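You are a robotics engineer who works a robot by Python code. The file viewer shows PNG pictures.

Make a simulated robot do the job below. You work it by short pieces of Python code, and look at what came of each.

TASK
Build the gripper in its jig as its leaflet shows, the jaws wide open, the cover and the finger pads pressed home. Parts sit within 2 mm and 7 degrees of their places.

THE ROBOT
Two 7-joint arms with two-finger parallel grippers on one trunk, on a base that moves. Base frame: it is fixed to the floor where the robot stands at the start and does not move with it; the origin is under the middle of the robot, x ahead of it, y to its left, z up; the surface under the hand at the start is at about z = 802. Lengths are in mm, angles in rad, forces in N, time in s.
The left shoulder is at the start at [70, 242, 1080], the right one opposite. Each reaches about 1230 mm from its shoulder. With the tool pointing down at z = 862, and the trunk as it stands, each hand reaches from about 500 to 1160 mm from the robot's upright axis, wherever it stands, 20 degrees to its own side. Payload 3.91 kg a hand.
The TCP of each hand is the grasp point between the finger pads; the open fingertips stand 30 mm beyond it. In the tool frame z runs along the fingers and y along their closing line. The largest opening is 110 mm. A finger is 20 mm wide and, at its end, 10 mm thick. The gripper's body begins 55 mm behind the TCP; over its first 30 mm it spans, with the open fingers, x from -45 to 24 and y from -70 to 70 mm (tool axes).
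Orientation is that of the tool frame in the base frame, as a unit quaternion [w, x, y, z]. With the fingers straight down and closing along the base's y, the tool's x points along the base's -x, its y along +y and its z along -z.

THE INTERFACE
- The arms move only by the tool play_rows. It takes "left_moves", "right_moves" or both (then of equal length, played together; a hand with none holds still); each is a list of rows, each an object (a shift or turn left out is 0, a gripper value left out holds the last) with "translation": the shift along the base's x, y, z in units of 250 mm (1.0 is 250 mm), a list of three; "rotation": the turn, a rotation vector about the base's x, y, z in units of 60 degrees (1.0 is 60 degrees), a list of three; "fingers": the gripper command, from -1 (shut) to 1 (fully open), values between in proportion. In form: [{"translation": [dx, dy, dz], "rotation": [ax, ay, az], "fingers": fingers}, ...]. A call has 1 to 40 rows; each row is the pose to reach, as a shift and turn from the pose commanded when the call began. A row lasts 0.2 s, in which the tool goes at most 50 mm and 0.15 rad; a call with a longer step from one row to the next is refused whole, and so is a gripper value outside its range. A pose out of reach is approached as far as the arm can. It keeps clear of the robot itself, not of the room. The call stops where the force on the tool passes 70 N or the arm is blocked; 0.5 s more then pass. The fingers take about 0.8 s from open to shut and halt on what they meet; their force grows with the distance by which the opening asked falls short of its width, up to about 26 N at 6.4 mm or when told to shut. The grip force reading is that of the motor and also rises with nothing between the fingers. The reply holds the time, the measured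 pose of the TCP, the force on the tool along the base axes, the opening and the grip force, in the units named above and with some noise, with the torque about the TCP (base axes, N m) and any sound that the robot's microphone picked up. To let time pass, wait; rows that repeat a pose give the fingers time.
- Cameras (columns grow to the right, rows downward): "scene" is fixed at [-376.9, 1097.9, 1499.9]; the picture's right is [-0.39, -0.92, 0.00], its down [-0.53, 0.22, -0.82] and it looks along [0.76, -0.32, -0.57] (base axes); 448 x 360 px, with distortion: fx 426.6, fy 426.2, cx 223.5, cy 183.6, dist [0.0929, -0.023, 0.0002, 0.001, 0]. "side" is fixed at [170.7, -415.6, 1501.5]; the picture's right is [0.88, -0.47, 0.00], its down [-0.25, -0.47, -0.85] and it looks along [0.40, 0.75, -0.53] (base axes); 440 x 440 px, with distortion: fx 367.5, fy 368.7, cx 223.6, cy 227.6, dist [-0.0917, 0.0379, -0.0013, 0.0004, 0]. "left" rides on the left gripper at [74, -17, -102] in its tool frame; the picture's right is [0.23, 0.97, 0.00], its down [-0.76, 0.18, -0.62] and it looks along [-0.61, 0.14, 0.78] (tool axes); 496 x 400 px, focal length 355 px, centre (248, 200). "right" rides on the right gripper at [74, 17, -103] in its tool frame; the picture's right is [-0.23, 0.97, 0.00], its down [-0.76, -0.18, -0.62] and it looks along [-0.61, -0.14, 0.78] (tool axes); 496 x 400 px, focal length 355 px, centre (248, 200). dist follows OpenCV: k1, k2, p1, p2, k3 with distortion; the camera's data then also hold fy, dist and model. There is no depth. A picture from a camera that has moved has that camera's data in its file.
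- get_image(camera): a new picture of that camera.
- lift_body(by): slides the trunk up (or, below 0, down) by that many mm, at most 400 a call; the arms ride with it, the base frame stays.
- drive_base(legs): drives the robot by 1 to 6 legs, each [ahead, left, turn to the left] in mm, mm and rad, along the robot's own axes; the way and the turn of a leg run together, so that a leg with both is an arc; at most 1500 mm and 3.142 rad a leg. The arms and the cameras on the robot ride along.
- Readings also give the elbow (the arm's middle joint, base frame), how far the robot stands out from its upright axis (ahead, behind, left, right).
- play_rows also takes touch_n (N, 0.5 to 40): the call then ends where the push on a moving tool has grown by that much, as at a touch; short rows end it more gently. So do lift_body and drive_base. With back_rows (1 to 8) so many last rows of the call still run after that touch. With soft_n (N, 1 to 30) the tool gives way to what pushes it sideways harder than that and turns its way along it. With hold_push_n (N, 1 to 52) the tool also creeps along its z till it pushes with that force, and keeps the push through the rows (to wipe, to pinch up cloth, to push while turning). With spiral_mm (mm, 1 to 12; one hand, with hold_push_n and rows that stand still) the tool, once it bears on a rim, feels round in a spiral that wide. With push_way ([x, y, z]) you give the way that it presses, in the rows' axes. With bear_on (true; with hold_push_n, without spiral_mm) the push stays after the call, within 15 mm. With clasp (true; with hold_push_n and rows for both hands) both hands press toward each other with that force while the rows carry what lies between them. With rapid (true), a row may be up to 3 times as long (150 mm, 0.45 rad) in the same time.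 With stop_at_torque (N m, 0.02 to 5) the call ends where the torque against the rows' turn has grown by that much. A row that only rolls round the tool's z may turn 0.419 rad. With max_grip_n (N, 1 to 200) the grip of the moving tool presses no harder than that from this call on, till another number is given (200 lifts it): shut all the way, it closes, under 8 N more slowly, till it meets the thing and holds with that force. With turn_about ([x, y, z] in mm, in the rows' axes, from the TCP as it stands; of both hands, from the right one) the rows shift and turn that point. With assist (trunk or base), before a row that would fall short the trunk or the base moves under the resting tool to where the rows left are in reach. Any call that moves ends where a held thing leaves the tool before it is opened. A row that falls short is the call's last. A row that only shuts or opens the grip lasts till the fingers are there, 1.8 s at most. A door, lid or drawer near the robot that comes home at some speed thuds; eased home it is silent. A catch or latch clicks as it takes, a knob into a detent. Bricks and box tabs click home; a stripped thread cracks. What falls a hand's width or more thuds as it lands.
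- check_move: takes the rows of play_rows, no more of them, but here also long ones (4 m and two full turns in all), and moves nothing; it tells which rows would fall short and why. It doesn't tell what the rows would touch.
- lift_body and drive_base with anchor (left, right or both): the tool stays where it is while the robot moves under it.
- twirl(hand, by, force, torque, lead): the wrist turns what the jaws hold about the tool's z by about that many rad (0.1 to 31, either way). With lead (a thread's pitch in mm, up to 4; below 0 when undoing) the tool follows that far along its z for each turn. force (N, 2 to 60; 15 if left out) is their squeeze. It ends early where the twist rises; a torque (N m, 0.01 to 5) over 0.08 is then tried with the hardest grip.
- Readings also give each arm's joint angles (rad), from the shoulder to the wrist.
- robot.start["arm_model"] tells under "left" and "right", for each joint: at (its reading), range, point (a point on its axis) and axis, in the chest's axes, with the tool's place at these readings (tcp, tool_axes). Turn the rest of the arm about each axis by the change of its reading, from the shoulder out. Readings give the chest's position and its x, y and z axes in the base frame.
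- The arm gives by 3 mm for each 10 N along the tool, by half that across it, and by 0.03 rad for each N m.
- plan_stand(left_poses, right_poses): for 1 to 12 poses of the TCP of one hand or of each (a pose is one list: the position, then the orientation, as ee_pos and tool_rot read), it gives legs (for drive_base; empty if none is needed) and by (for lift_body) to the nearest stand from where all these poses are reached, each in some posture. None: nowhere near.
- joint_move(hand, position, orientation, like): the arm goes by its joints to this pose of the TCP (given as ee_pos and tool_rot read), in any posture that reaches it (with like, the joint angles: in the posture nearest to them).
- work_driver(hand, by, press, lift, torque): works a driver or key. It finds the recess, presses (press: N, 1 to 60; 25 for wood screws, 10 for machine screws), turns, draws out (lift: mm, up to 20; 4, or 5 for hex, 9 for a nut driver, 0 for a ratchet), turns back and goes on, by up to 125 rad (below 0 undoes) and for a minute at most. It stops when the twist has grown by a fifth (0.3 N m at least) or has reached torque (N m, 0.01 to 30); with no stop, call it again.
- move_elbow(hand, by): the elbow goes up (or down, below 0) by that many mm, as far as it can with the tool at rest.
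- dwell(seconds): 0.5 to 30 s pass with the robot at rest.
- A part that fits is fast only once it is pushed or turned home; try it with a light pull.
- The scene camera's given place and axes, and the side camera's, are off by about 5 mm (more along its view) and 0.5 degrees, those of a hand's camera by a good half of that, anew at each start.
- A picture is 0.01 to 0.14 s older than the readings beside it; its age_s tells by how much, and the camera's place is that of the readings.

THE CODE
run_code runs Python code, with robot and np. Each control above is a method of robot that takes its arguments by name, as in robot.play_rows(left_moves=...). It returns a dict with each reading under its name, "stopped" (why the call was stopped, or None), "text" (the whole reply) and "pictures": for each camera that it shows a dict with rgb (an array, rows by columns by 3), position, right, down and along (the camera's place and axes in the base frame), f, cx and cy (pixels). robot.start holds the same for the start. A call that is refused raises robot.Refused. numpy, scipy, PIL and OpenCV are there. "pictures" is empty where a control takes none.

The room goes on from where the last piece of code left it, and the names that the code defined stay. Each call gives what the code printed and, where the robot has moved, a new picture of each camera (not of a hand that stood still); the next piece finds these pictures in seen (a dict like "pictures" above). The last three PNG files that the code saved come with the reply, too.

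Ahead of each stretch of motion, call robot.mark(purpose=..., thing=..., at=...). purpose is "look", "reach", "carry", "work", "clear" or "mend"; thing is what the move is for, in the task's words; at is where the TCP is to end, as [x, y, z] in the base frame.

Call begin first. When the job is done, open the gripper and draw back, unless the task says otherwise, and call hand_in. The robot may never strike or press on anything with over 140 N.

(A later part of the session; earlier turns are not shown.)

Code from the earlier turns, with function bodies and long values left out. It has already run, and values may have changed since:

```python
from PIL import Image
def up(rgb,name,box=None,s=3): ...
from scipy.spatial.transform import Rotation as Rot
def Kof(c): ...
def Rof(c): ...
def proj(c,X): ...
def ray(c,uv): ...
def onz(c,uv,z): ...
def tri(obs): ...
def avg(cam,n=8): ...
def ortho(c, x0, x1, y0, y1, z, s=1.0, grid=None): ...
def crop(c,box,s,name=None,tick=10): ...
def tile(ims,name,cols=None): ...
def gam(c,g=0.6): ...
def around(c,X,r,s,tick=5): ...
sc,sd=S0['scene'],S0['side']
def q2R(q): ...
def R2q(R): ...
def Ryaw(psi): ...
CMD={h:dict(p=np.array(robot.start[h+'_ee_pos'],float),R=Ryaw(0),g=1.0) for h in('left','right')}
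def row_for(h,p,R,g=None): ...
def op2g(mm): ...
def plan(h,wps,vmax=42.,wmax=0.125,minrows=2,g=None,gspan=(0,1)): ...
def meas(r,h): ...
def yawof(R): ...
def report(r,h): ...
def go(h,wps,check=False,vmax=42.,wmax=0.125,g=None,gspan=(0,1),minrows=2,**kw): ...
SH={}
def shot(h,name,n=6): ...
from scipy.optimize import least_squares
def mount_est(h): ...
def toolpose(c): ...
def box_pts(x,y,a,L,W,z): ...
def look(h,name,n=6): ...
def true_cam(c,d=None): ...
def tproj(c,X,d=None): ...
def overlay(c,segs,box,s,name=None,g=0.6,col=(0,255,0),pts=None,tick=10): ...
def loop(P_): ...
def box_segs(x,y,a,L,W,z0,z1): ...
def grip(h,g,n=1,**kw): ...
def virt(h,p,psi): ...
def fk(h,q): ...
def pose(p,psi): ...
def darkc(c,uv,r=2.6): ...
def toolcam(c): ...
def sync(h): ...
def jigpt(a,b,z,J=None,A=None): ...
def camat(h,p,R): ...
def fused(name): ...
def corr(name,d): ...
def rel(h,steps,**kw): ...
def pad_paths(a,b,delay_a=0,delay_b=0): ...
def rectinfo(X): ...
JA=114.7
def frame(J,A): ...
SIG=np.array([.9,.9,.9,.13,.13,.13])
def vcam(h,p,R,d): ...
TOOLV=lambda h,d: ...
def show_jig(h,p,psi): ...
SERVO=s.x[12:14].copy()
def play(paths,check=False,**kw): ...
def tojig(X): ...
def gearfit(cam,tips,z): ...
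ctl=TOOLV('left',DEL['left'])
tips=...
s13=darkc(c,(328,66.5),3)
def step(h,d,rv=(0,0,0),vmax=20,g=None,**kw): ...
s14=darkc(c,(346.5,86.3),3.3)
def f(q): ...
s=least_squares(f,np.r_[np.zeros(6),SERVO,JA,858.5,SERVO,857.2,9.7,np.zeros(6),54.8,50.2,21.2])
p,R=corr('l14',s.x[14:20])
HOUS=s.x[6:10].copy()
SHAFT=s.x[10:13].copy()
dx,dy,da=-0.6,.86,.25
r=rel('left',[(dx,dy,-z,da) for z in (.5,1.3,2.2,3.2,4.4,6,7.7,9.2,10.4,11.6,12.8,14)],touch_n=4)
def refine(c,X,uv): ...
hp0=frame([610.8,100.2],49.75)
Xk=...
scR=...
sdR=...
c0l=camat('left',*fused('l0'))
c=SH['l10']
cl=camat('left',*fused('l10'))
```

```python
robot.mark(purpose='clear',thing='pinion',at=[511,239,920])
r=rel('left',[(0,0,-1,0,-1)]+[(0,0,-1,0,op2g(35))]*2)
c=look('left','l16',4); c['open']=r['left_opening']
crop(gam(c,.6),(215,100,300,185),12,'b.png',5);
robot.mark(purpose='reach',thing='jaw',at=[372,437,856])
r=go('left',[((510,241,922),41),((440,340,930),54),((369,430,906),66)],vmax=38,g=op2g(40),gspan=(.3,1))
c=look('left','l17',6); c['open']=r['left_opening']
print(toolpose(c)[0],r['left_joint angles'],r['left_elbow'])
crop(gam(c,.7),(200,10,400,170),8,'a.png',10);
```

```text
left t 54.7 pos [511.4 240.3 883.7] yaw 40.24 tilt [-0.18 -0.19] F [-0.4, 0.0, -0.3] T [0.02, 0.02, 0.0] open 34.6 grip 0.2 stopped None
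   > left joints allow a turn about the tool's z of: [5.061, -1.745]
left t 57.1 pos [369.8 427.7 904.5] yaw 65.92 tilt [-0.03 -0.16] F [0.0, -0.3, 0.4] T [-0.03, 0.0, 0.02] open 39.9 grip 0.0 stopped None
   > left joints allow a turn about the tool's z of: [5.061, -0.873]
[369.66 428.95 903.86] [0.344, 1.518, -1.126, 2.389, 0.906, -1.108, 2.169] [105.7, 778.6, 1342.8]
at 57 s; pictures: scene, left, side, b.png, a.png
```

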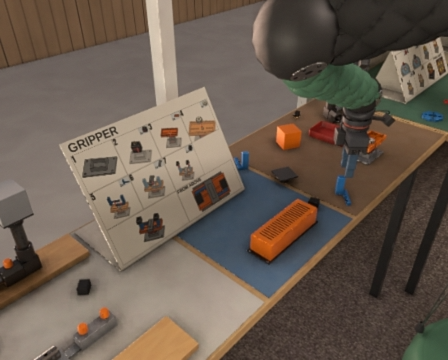

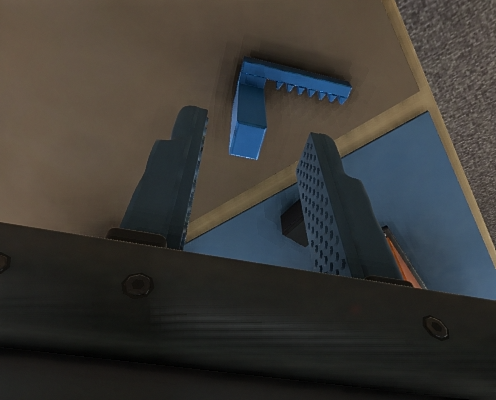

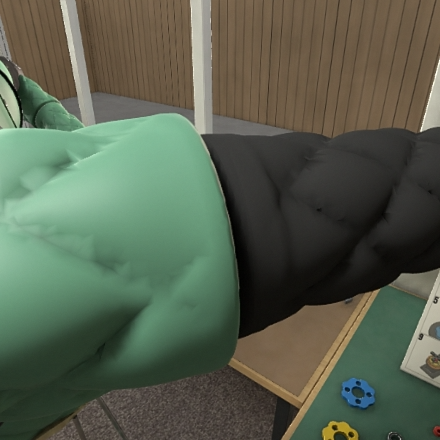

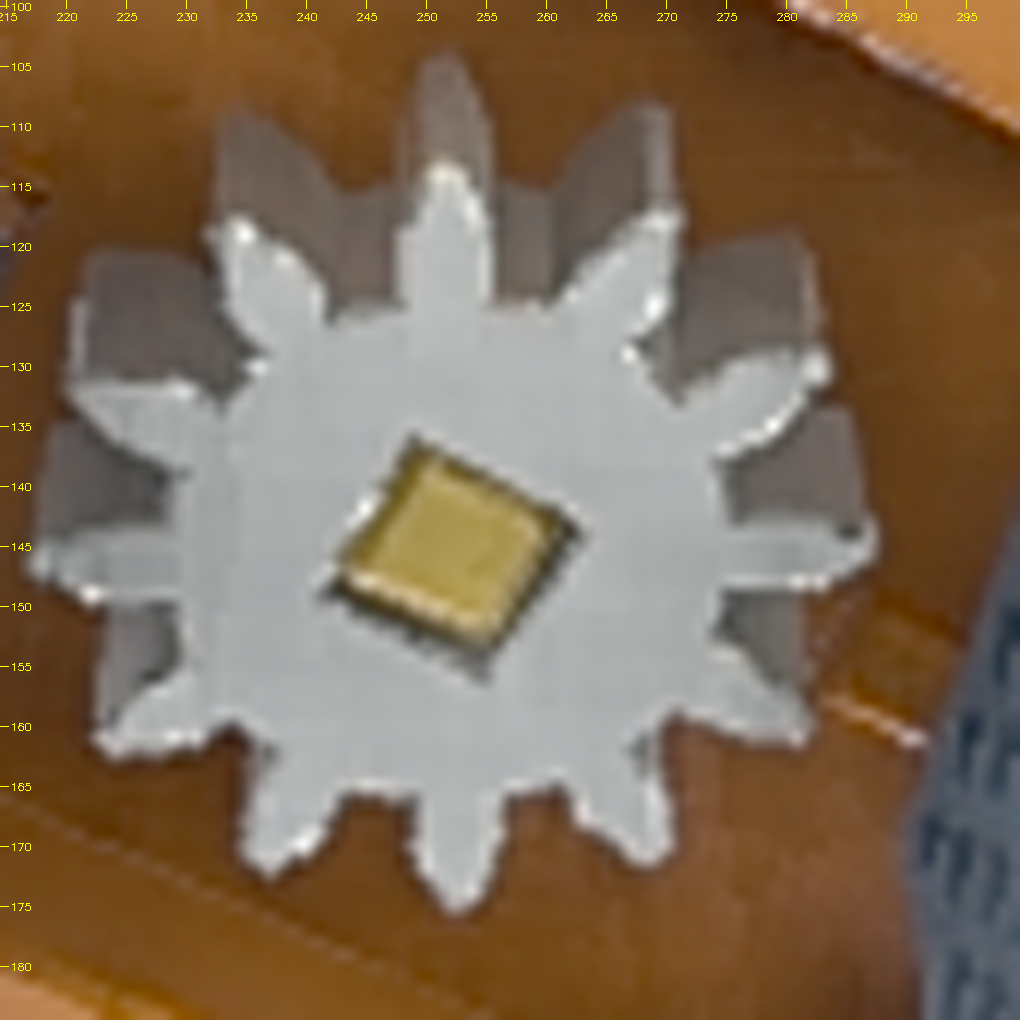

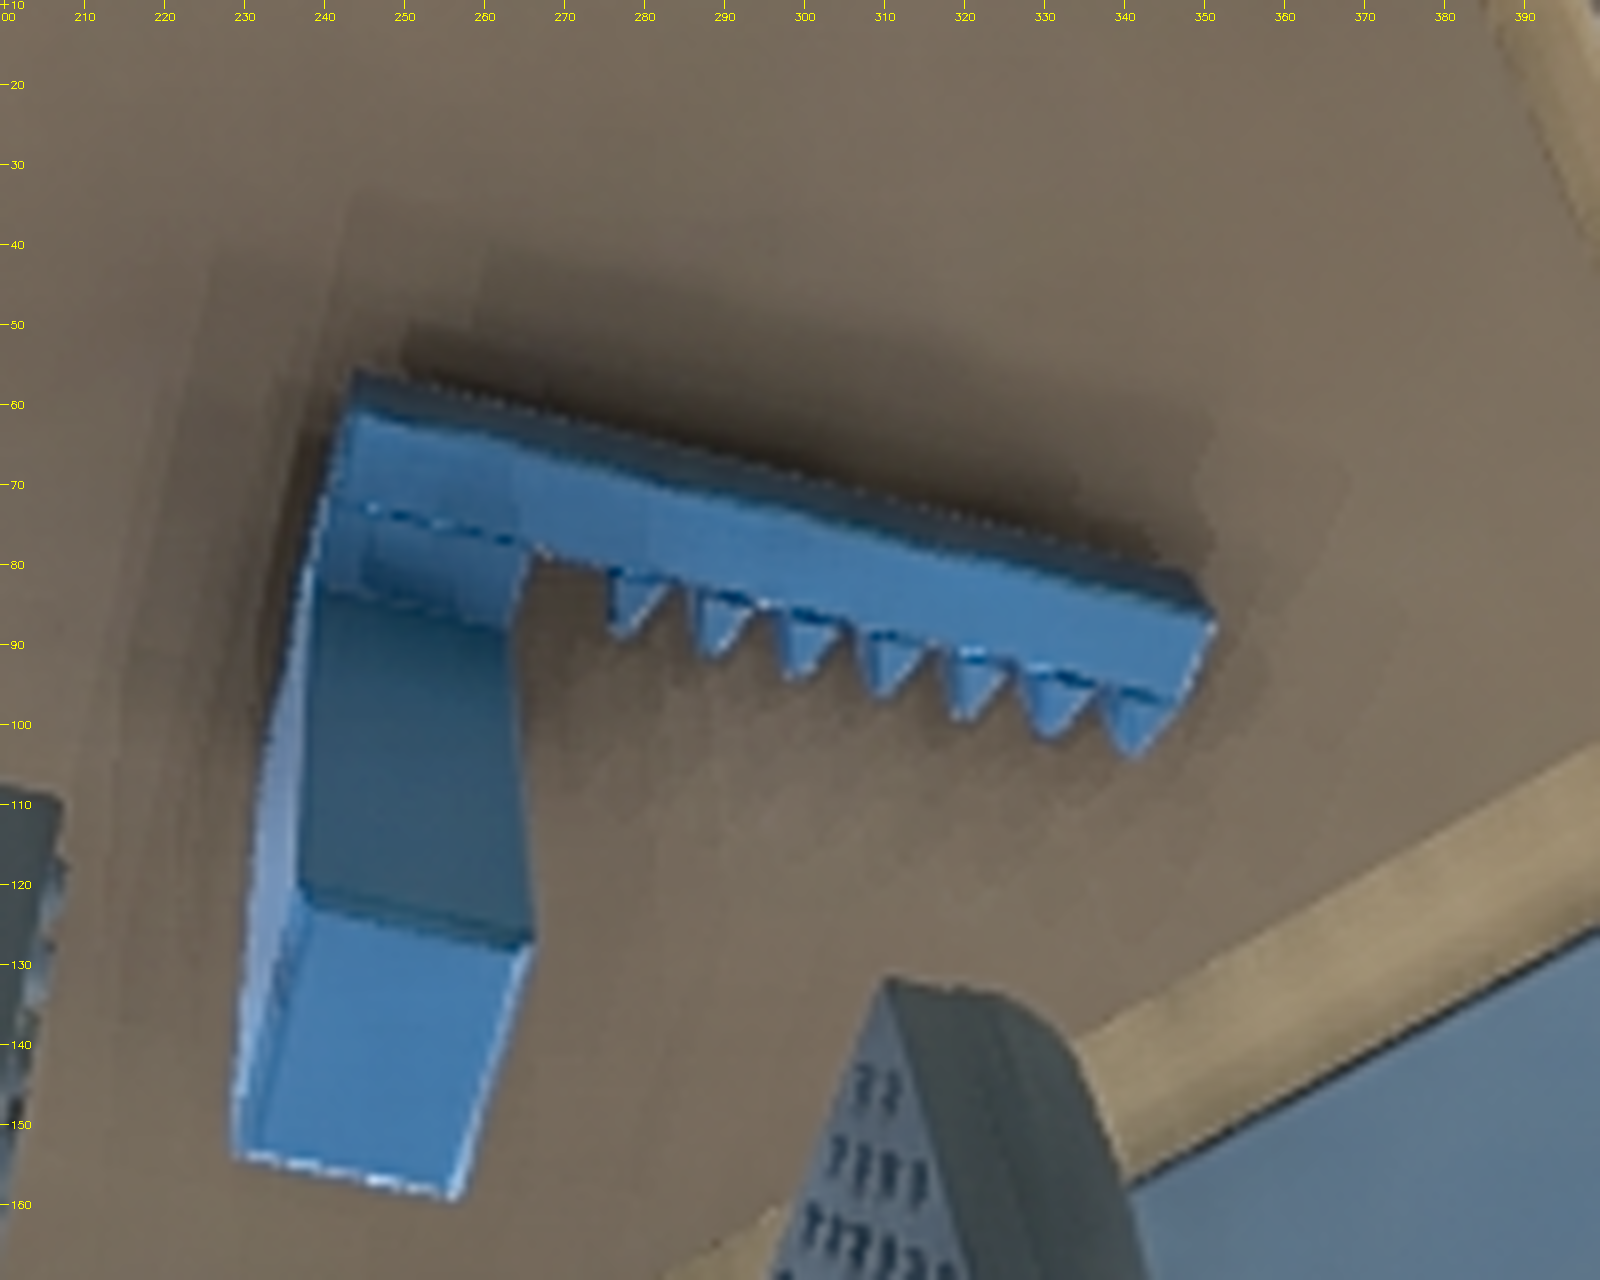

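```python
cc=camat('left',*fused('l17'))
TT=np.array([(277.3,89.3),(288.3,92),(299,94.7),(309.7,97),(320,99.7),(330.7,102),(341,104.3)])
def f(q):
    jp=frame(q[:2],q[2]); L,B,Bi,h,t,w,H,s0,bt,z0=q[3:13]
    P_=lambda s_,b,z: jp(s_-t/2,b,z0+z)
    X=[P_(0,B,0),P_(L,B,0),P_(0,B,h),P_(L,B,h),P_(L,Bi,h),P_(0,w,H),P_(t,w,H),P_(t,-w,H),P_(0,-w,H),P_(0,w,h),P_(t,w,h)]
    uv=[(243.7,55.3),(348.3,81.3),(243.3,61),(351.7,86.7),(346.3,97.5),(237,121),(266.7,127.3),(257,159.7),(228.5,154),(239,83),(263,88.3)]
    return np.r_[(proj(cc,X)-uv).ravel()/.4,(proj(cc,[P_(s0+k*2*np.pi,bt,h-.7) for k in range(7)])-TT).ravel()/.3,(z0-802)/1.,(h-8.5)/1]
s=least_squares(f,[372,437,156,62,21,15,8,14,10,55,22,10.5,802]); print(s.x); print(s.fun); print(np.sqrt(np.diag(np.linalg.inv(s.jac.T@s.jac))))
print(fused('l17')[0],CMD['left']['p'])
```

```text
[374.29 436.58 155.96  61.02  20.87  14.41   8.82  13.85   8.79  55.57  21.83   9.73 802.85]
[ 0.55  0.92 -0.77 -0.67  1.05 -0.64 -0.57  0.2   1.32  0.56 -1.41 -0.31 -0.59  0.21 -0.09  0.08  0.55  0.02 -0.37 -0.64  0.68  0.29  0.7   0.84  0.02  0.23
  0.02 -0.45 -0.29  0.13  0.42 -0.7  -0.5  -0.27 -0.39  0.1   0.85  0.32]
[0.11 0.37 0.15 0.28 0.26 0.33 0.46 0.16 0.12 0.61 0.19 0.23 0.76]
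[369.73 428.33 904.18] [369. 430. 906.]
at 57 s; pictures: none, as the robot has not moved
```

```python
JW=dict(zip('L B Bi h t w H s0 bt'.split(),s.x[3:12]))
off=CMD['left']['p']-fused('l17')[0]
tgt=np.array([374.3,436.6,858.])+off*[.8,.8,.8]
r=go('left',[(tgt+[-.5,-1,30],66),(tgt,66.05)],vmax=20,g=op2g(28))
c=look('left','l18',4); c['open']=r['left_opening']
print(toolpose(c)[0])
crop(gam(c,.7),(190,50,400,230),7,'a.png',10);
```

```text
left t 58.3 pos [373.6 437.9 856.5] yaw 66.33 tilt [-0.06  0.1 ] F [-0.2, 0.1, 0.2] T [-0.03, 0.0, 0.06] open 27.8 grip 0.1 stopped None
   > left joints allow a turn about the tool's z of: [5.061, -0.873]
[374.69 436.37 857.35]
at 58 s; pictures: scene, left, side, a.png
```

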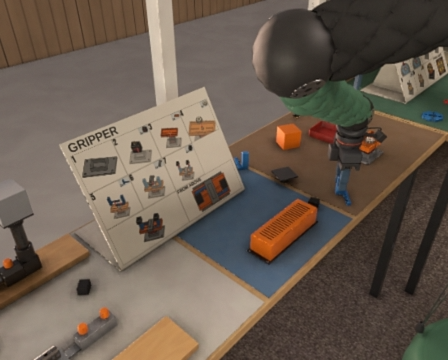

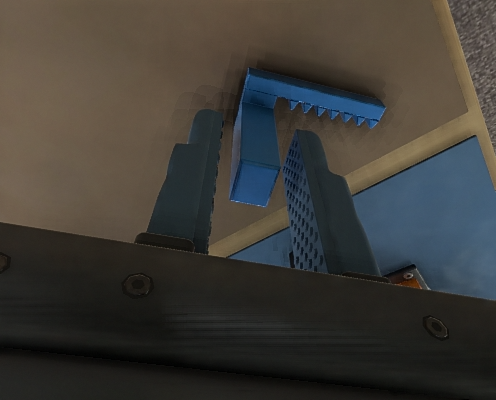

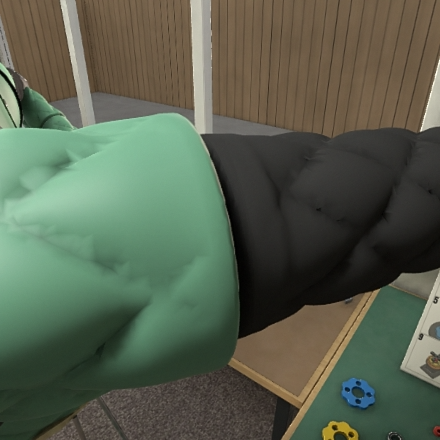

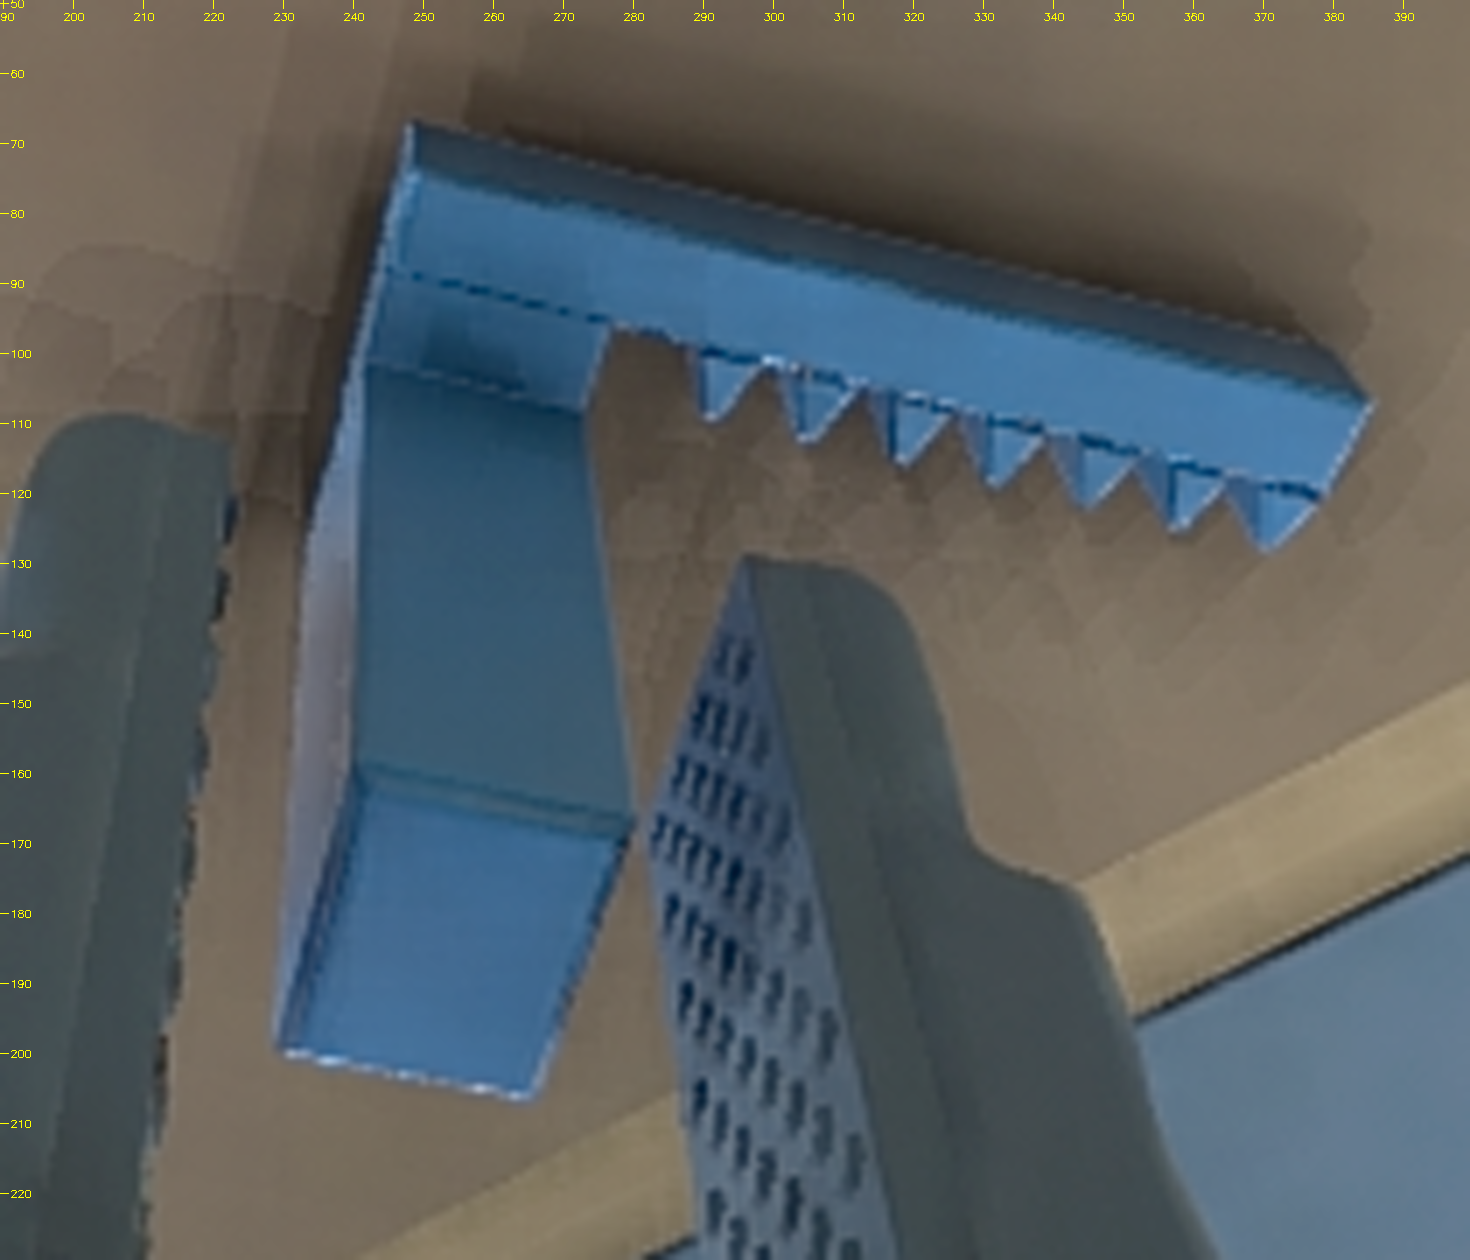

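```python
r=rel('left',[(0,0,0,0,-1)])
assert 11<r['left_opening']<16
hp=frame(HOUS[:2],HOUS[2]); tgt=hp(-43.0,-0.2,920); print(tgt)
robot.mark(purpose='carry',thing='jaw',at=[round(tgt[0],1),round(tgt[1],1),904])
r=go('left',[((377,432,890),65),((450,320,935),46),(tgt+[-3,4,14],26),(tgt,25)],vmax=38)
c=look('left','l19',8); c['open']=r['left_opening']
print(toolpose(c)[0],r['left_joint angles'],r['left_elbow'])
crop(gam(c,.7),(200,20,496,230),5,'a.png',10);
crop(gam(c,.7),(280,70,420,180),11,'b.png',5);
```

```text
left t 59.1 pos [373.4 438.3 856.1] yaw 66.33 tilt [-0.16  0.03] F [-0.3, 0.7, -0.5] T [0.02, 0.01, 0.0] open 13.3 grip 25.9 stopped None
   > left joints allow a turn about the tool's z of: [5.061, -0.873]
[528.58 197.98 920.  ]
left t 61.8 pos [528.9 197.  918.9] yaw 25.18 tilt [-0.05  0.22] F [-0.3, 0.7, -0.5] T [0.04, 0.0, 0.0] open 13.1 grip 26.0 stopped None
   > left joints allow a turn about the tool's z of: [4.887, -1.745]
[527.68 196.77 918.68] [0.691, 0.913, -1.196, 2.222, 0.946, -1.593, 1.639] [308.1, 650.1, 1126.1]
at 62 s; pictures: scene, left, side, a.png, b.png
```

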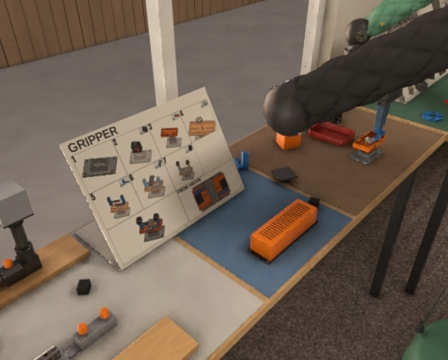

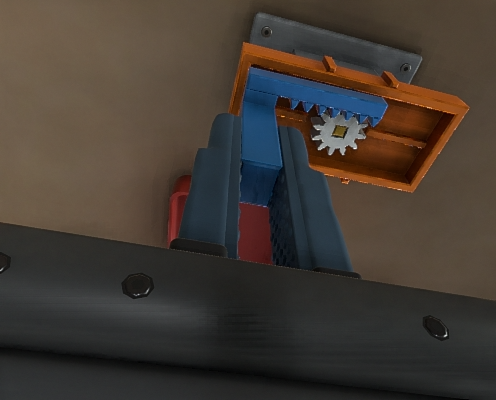

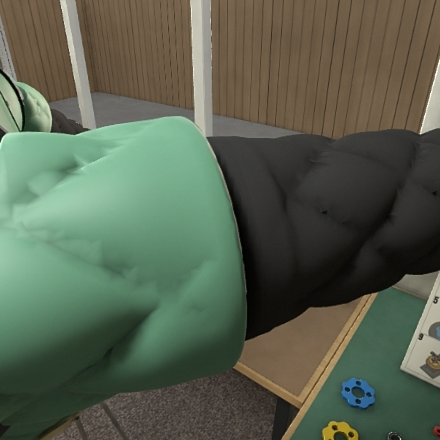

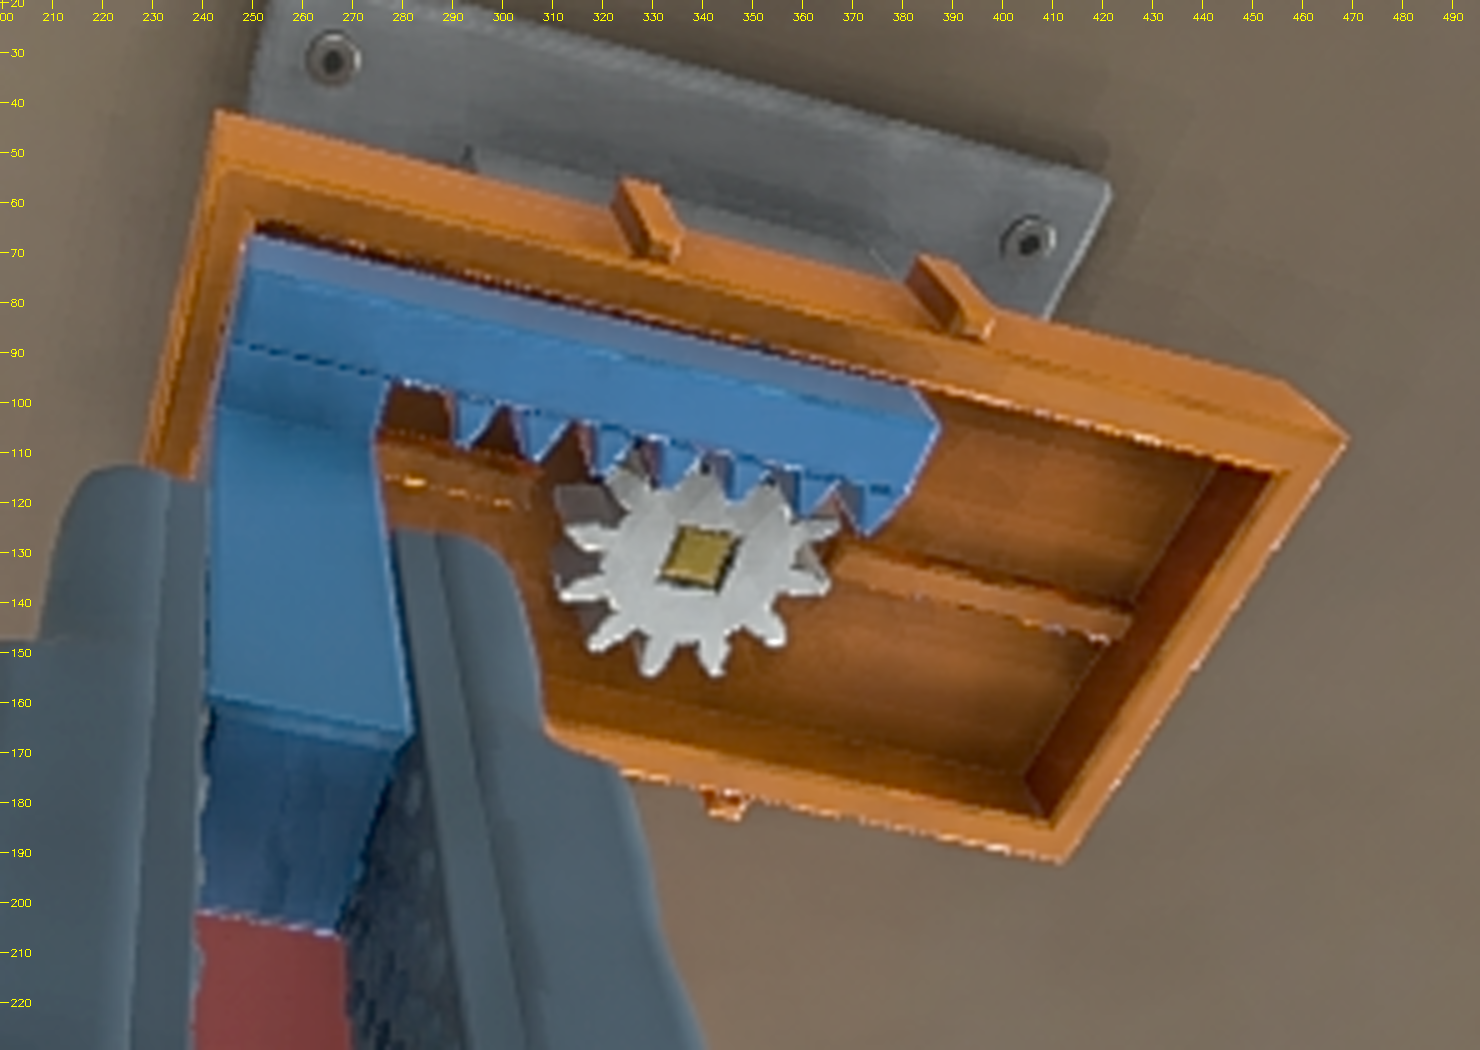

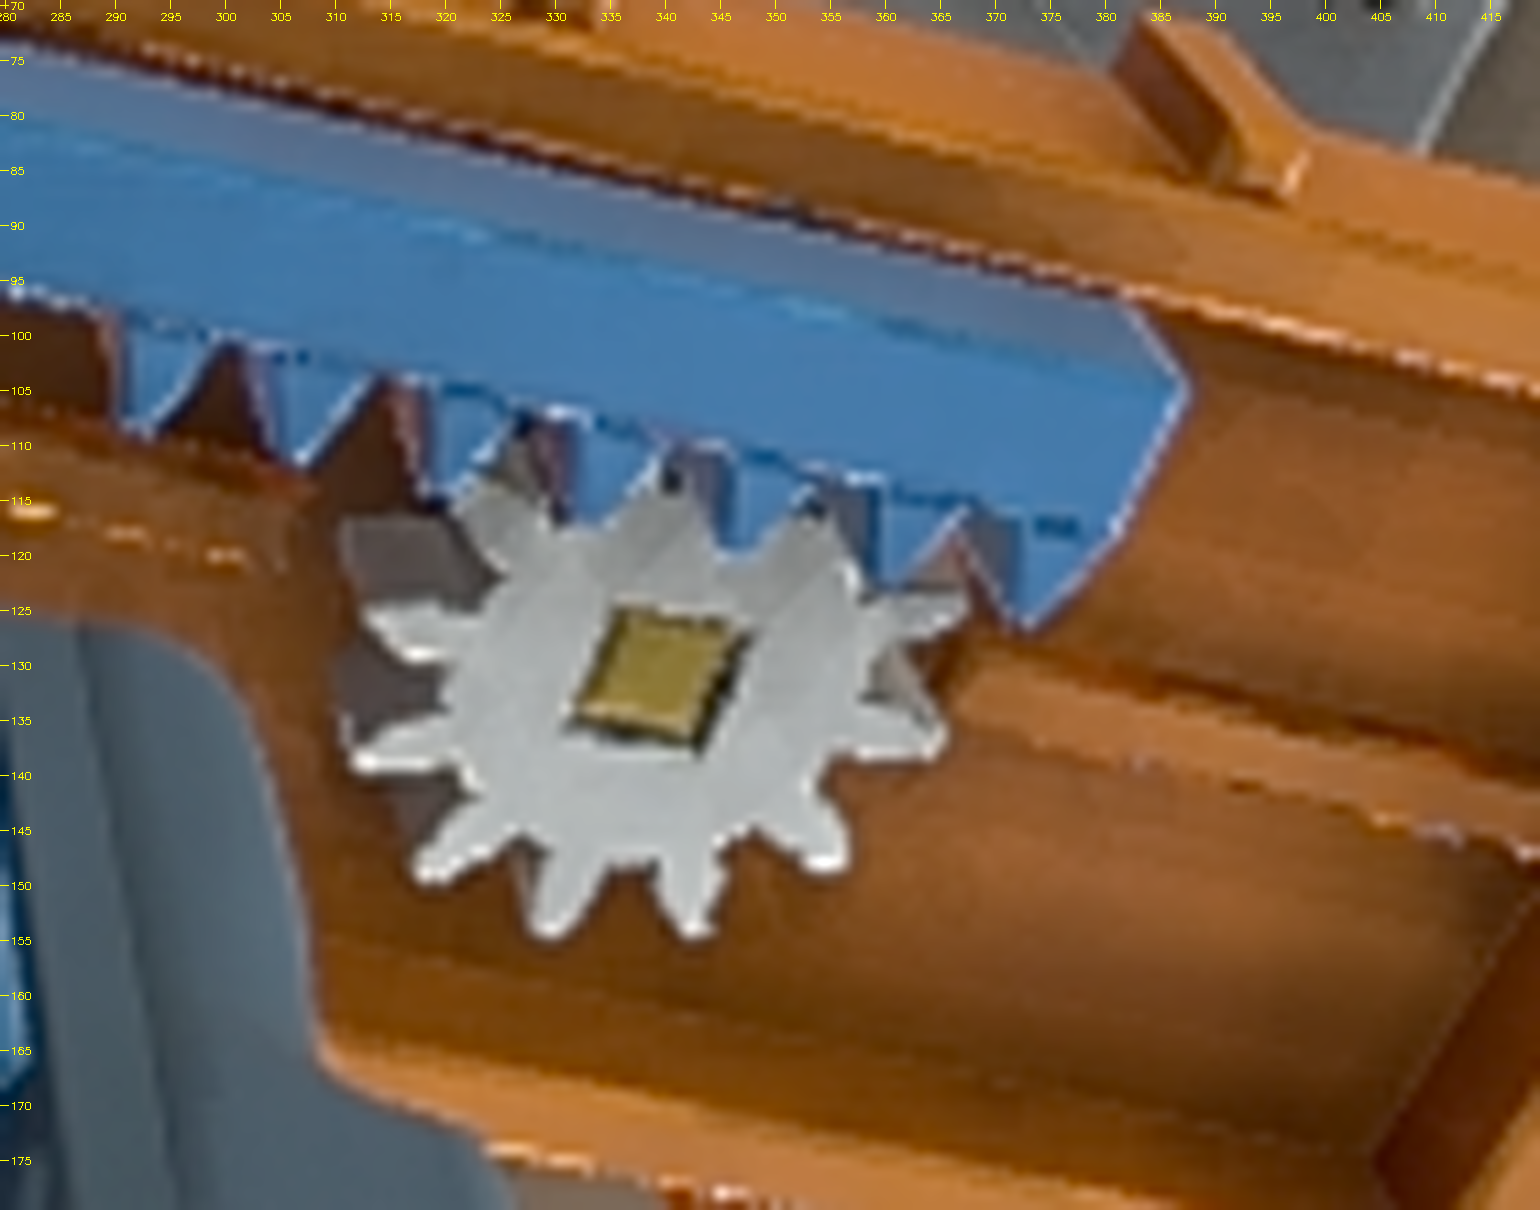

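```python
c=SH['l19']
scr=np.array([darkc(c,u,3) for u in [(266,31.7),(405.3,68.3)]])
ptips=np.array([(367.3,124.3),(365.5,137.3),(355.7,148.7),(343,155),(329,155),(317.3,149.5),(311,138.7),(312,125.5)])
TT=np.array([(292.2,109.3),(306,112),(319.3,115),(332.7,117.7),(346.5,120.3),(359.7,123.2),(372.5,126.7)])
def jaw_tool(q,sgn=1):
    # q: post centre at the bottom (tool), rotation vector (deg); rack along +y*sgn, rack side +x*sgn
    Rj=Rot.from_rotvec(np.radians(q[3:6])).as_matrix()
    return lambda s_,b,z: q[:3]+Rj@np.array([sgn*b,sgn*(s_-7),-z])
def f(q):
    d=q[:6]; H=q[6:8]; ha=q[8]; zr=q[9]; S=q[10:12]; pa=q[12]; P_=jaw_tool(q[13:19]); L,B,Bi,h,w,Hh,s0,bt=q[19:27]; oL,iL,iW,dep,hh=q[27:32]
    cc=camat('left',*corr('l19',d)); hp=frame(H,ha); t=14
    X=[P_(0,B,0),P_(L,B,0),P_(0,B,h),P_(L,B,h),P_(L,Bi,h),P_(0,w,h),P_(t,w,h),P_(0,w,Hh),P_(t,w,Hh),P_(t,-w,Hh)]
    uv=[(249.3,66.3),(382,96.8),(248.5,73),(387.7,105.3),(380.5,118.7),(242.3,100.7),(274,107),(241.3,158),(282,166.3),(266.3,206.7)]
    ang=np.radians(pa+ha+30-30*np.arange(8))
    res=[(proj(ctl,X)-uv).ravel()/.5,(proj(ctl,[P_(s0+k*2*np.pi,bt,h-.7) for k in range(7)])-TT).ravel()/.4,
     (proj(cc,[hp(oL,26,zr-.7),hp(oL,-26,zr-.7),hp(-oL,26,zr-.7),hp(-oL,26,zr-hh),hp(oL,26,zr-hh)])-[(469.3,107.3),(412,192),(242,52.5),(242.7,41.3),(457,95.7)]).ravel()/.6,
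     (proj(cc,[hp(-iL,iW,zr-.7),hp(iL,iW,zr-.7),hp(iL,-iW,zr-.7),hp(iL,-iW,zr-dep)])-[(250.3,63),(454,114),(409.3,184),(404.3,175)]).ravel()/.6,
     (proj(cc,[jigpt(-42.52,24.27,807.3),jigpt(42.52,24.27,807.3)])-scr).ravel()/.25,
     (proj(cc,np.c_[S[0]+13.9*np.cos(ang),S[1]+13.9*np.sin(ang),np.full(8,zr-dep+8)])-ptips).ravel()/.5,
     d/SIG,(S-H)/.3,[(zr-859.3)/.7,(dep-9.8)/.3,(oL-55)/.3,(iL-50.25)/.3,(iW-21.2)/.2,q[14]/.2,(q[15]-54.3)/1,q[16]/.2,q[17]/.3,q[18]/.3],
     (q[19:27]-[61,20.87,14.4,8.6,8.85,55.5,21.83,9.8])/[.3,.25,.3,.4,.15,.6,.2,.25]]
    return np.concatenate(res)
s=least_squares(f,np.r_[np.zeros(6),HOUS,SHAFT[:2],0,0,0,55,0,0,0,61,20.87,14.4,8.6,8.85,55.5,21.83,9.8,55,50.2,21.2,9.8,14]); print(s.x); print(s.fun)
p,R=corr('l19',s.x[:6]); P_=jaw_tool(s.x[13:19]); L,B=s.x[19:21]
def tohous(X,H):
    X=np.atleast_2d(X); A=np.radians(H[2]); d=X[:,:2]-H[:2]
    return np.c_[d@[np.cos(A),np.sin(A)],d@[-np.sin(A),np.cos(A)],X[:,2]-H[3]]
print(p,yawof(R))
print('jaw back corner, tip, post centre, gap\n',tohous([p+R@x for x in (P_(0,B,0),P_(L,B,0),P_(7,0,0),P_(s.x[25]+4.5*2*np.pi,12,0))],s.x[6:10]))
print('pinion',tohous(np.r_[s.x[10:12],0],s.x[6:10]),s.x[12])
```

```text
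[  0.04  -0.55  -0.27   0.01  -0.01  -0.09 510.45 236.52 114.97 860.43 510.78 237.02   0.35   0.46  -0.11  54.    -0.03   0.05  -0.34  61.21  20.91  14.4
   8.74   8.98  54.96  21.93   9.81  55.04  50.32  21.36   9.31  14.2 ]
[-0.61 -0.68 -0.7   0.55  0.89  0.14 -0.35 -0.23  0.38  0.19  0.72 -0.64  0.52  0.69 -1.87  0.16 -0.61 -0.11  2.88  0.21  0.07 -1.31 -0.11 -0.46  0.59 -0.44
  0.67  0.25 -0.62  1.1  -0.77  1.13 -0.26 -0.42 -0.09 -0.04  1.15  0.29  0.38 -2.59 -0.11  1.41 -1.3   0.4   0.15  2.17  1.02  0.02 -0.05  0.17 -0.6   0.32
 -0.65 -0.67  0.61  0.85  0.19 -0.33 -1.26 -0.2   0.09 -1.01 -0.74 -0.89 -0.49 -0.1   0.13 -0.4   0.6   0.16  0.87  0.6   0.05 -0.61 -0.3   0.1  -0.08 -0.66
  1.1   1.69  1.61 -1.63  0.14  0.23  0.79 -0.56 -0.3  -0.16  0.17 -1.14  0.69  0.16 -0.    0.34  0.85 -0.9   0.48  0.04]
[528.33 196.34 918.52] 25.114043378130646
jaw back corner, tip, post centre, gap
 [[-51.12  22.04   4.08]
 [ 10.09  22.56   4.28]
 [-43.94   1.19   4.1 ]
 [ -0.84  13.55   4.24]]
pinion [[   0.32   -0.51 -860.43]] 0.34606636321218726
at 62 s; pictures: none, as the robot has not moved
```

```python
HOUS=s.x[6:10].copy(); JQ=s.x[19:27].copy(); HQ=s.x[27:32].copy()
dx,dy,da=0.8,1.48,-.5
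r=rel('left',[(dx,dy,-z,da) for z in (.7,2,3.2,4.4,5.6,6.8,8.2,10,11.8,13.2,14.4,15.6,16.8,18)],touch_n=4)
c=look('left','l20',8); c['open']=r['left_opening']
print(toolpose(c)[0])
crop(gam(c,.7),(200,20,496,230),5,'a.png',10);
crop(gam(c,.7),(280,70,420,180),11,'b.png',5);
```

```text
left t 64.7 pos [529.2 199.7 906.4] yaw 24.60 tilt [-0.25  0.06] F [0.4, -0.3, -0.3] T [-0.01, 0.01, 0.0] open 13.1 grip 26.0 stopped stopped in row 12 (left hand): the force on the tool changed by as much as was asked; the commanded pose now lies on the row's line, as far along as the tool got
   > left joints allow a turn about the tool's z of: [4.887, -1.745]
   > stopped in row 12 (left hand): the force on the tool changed by as much as was asked; the commanded pose now lies on the row's line, as far along as the tool got
[530.22 199.08 904.87]
at 65 s; pictures: scene, left, side, a.png, b.png
```

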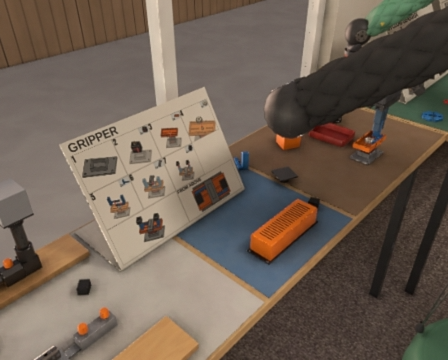

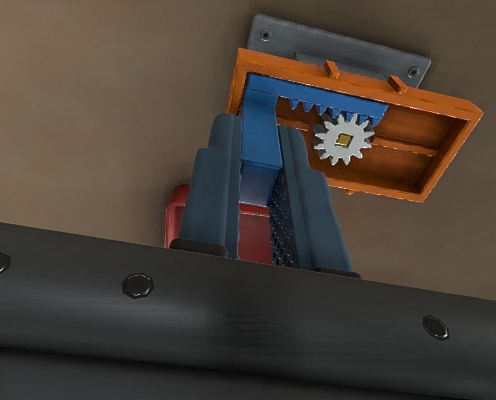

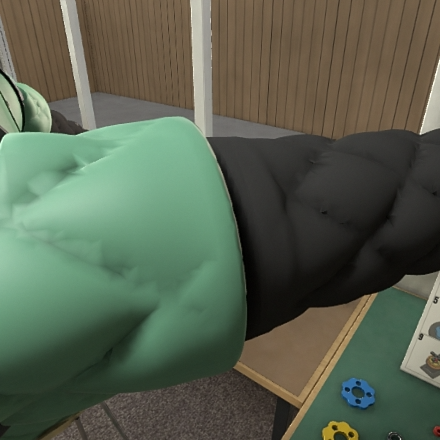

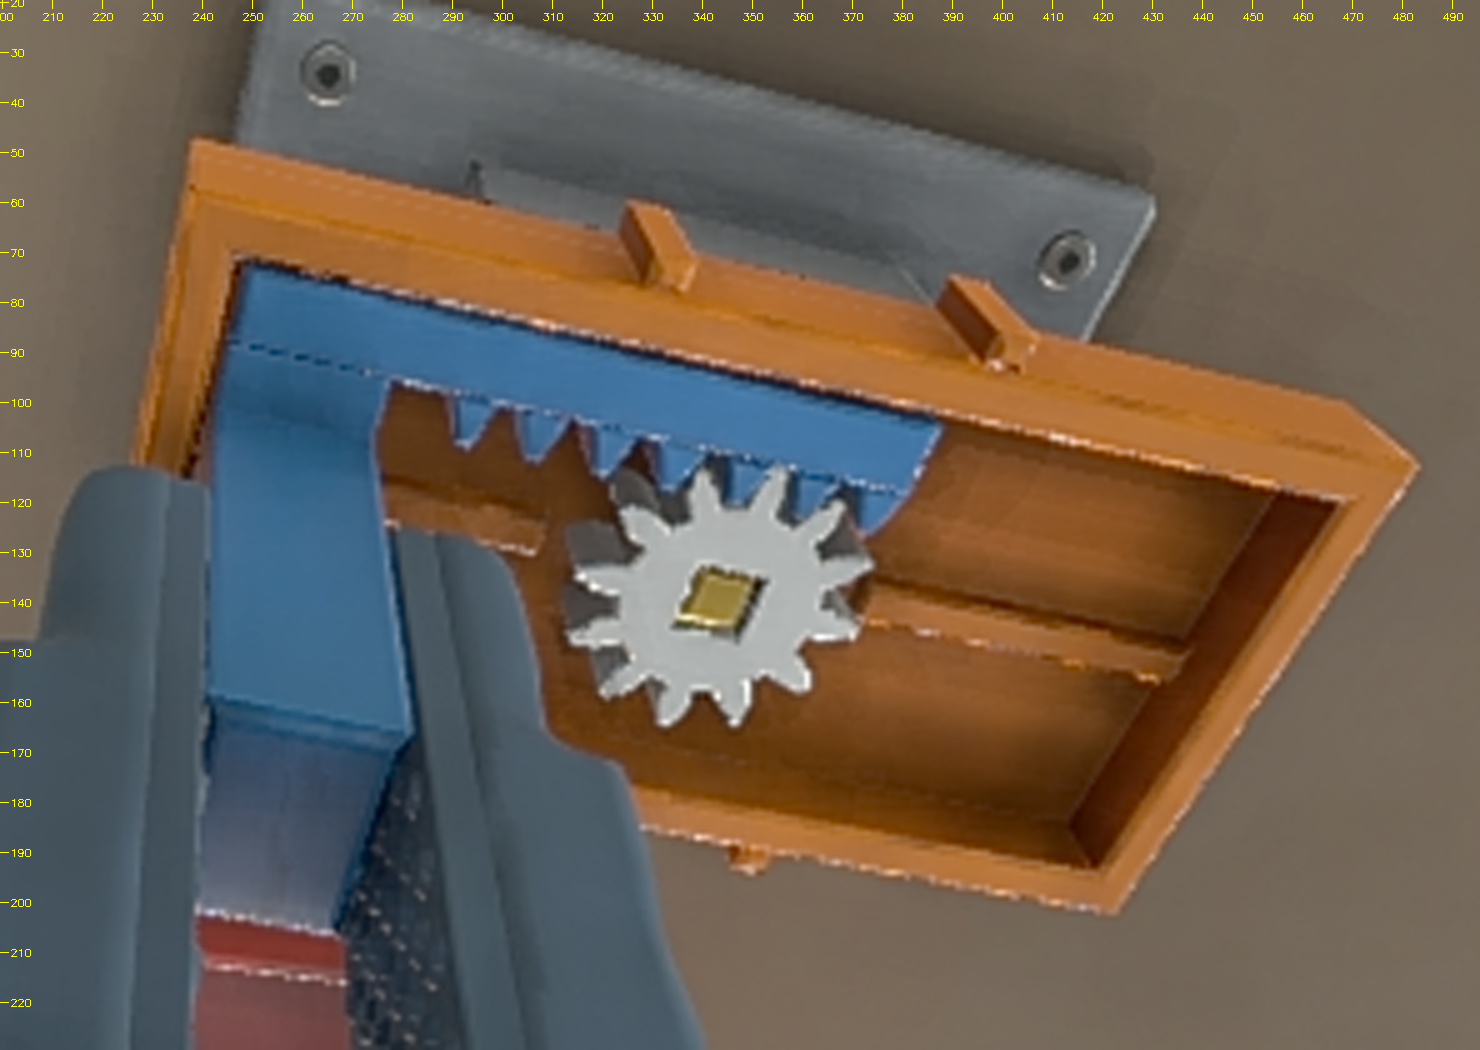

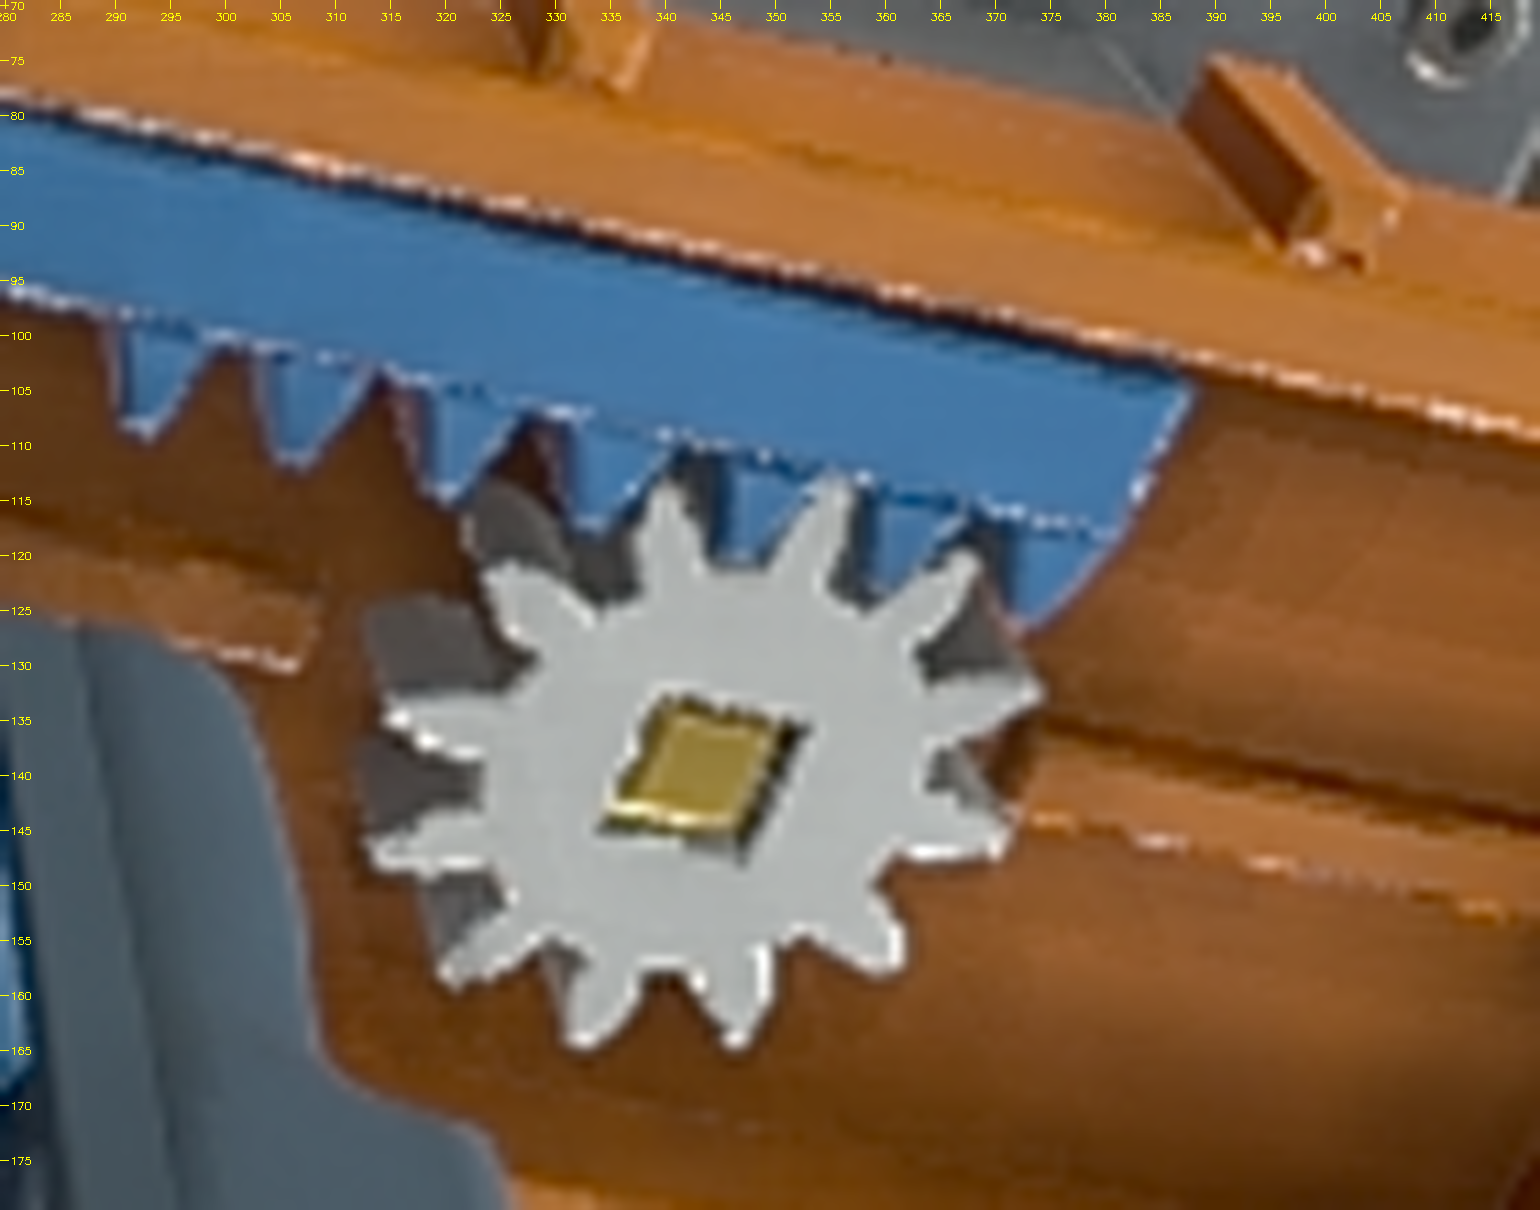

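```python
c1l=camat('left',*fused('l1'))
b_=tri([(c0l,(282,90)),(c1l,(51.5,125)),(scR,(244.2,188.2)),(sdR,(160.5,229.3))]); t_=tri([(scR,(203.7,86.2)),(sdR,(184.5,147))]); print(b_,t_)
print(proj(c0l,[b_[0]+(t_[0]-b_[0])*k for k in (0,.3,.5,.62)]))
for z in (860,913,945,1000,1060):
    e=b_[0]+(t_[0]-b_[0])*(z-b_[0][2])/(t_[0][2]-b_[0][2]); print(z,Ryaw(79.3).T@(e-[591,621.5,858]))
go('left',[((529,200,950),25),((560,420,955),52),((589,612,908),79.3),((591,621.5,858),79.3)],check=True)
```

```text
(array([488.55, 670.07, 807.82]), [array([-0.1,  1.2]), array([ 0.3, -1.5]), array([-0. , -0.2]), array([-0., -0.])]) (array([ 622.15,  731.84, 1069.17]), [array([-0.1, -0.2]), array([-0.1,  0.2])])
[[281.95  91.15]
 [293.34 161.49]
 [302.21 216.25]
 [308.13 252.79]]
860 [-45.77  85.76  -2.  ]
913 [-63.11  61.47 -55.  ]
945 [-73.58  46.8  -87.  ]
1000 [ -91.58   21.59 -142.  ]
1060 [-111.21   -5.92 -202.  ]
every row is in reach
at 65 s; pictures: scene, side
```

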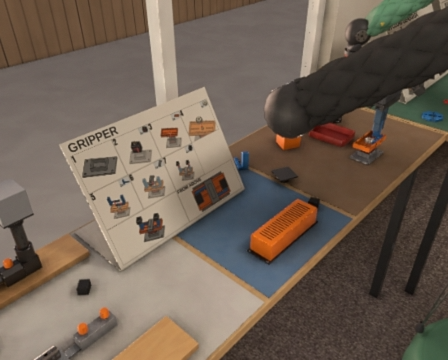

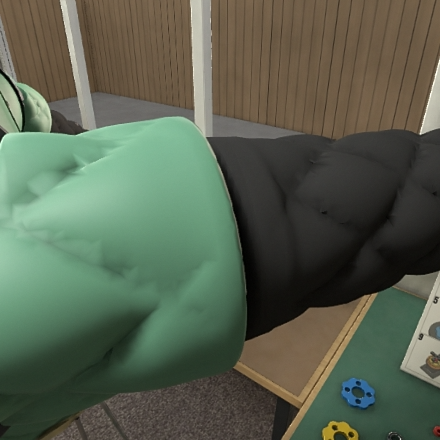

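```python
robot.mark(purpose='clear',thing='jaw',at=[529,200,950])
r=rel('left',[(0,0,-.7,0,-1)]+[(0,0,-.7,0,op2g(28))]*2)
c=look('left','l21',4); c['open']=r['left_opening']
crop(gam(c,.7),(200,20,496,230),5,'b.png',10);
p0=CMD['left']['p'].copy()
robot.mark(purpose='reach',thing='jaw',at=[591,621.5,858])
r=go('left',[(p0+[0,0,38],25),(p0+[3,25,52],27),((560,420,950),54),((590.5,618,906),79.3)],vmax=42,g=op2g(36),gspan=(.3,1))
c=look('left','l22',6); c['open']=r['left_opening']
print(toolpose(c)[0],r['left_joint angles'],r['left_elbow'])
crop(gam(c,.7),(120,20,320,180),8,'a.png',10);
```

```text
left t 65.5 pos [530.1 200.4 905. ] yaw 24.60 tilt [-0.25  0.06] F [-0.8, 0.3, -1.2] T [0.0, -0.04, -0.03] open 28.3 grip 0.1 stopped None
   > left joints allow a turn about the tool's z of: [4.887, -1.745]
left t 69.1 pos [591.2 616.6 905.6] yaw 79.29 tilt [0.12 0.4 ] F [0.2, 0.3, 0.3] T [-0.01, 0.0, 0.0] open 36.4 grip 0.0 stopped None
   > left joints allow a turn about the tool's z of: [4.712, -1.222]
[591.88 616.19 904.97] [0.538, 1.405, -0.988, 1.834, 1.285, -1.182, 1.822] [148.9, 773.2, 1299.5]
at 69 s; pictures: scene, left, side, b.png, a.png
```

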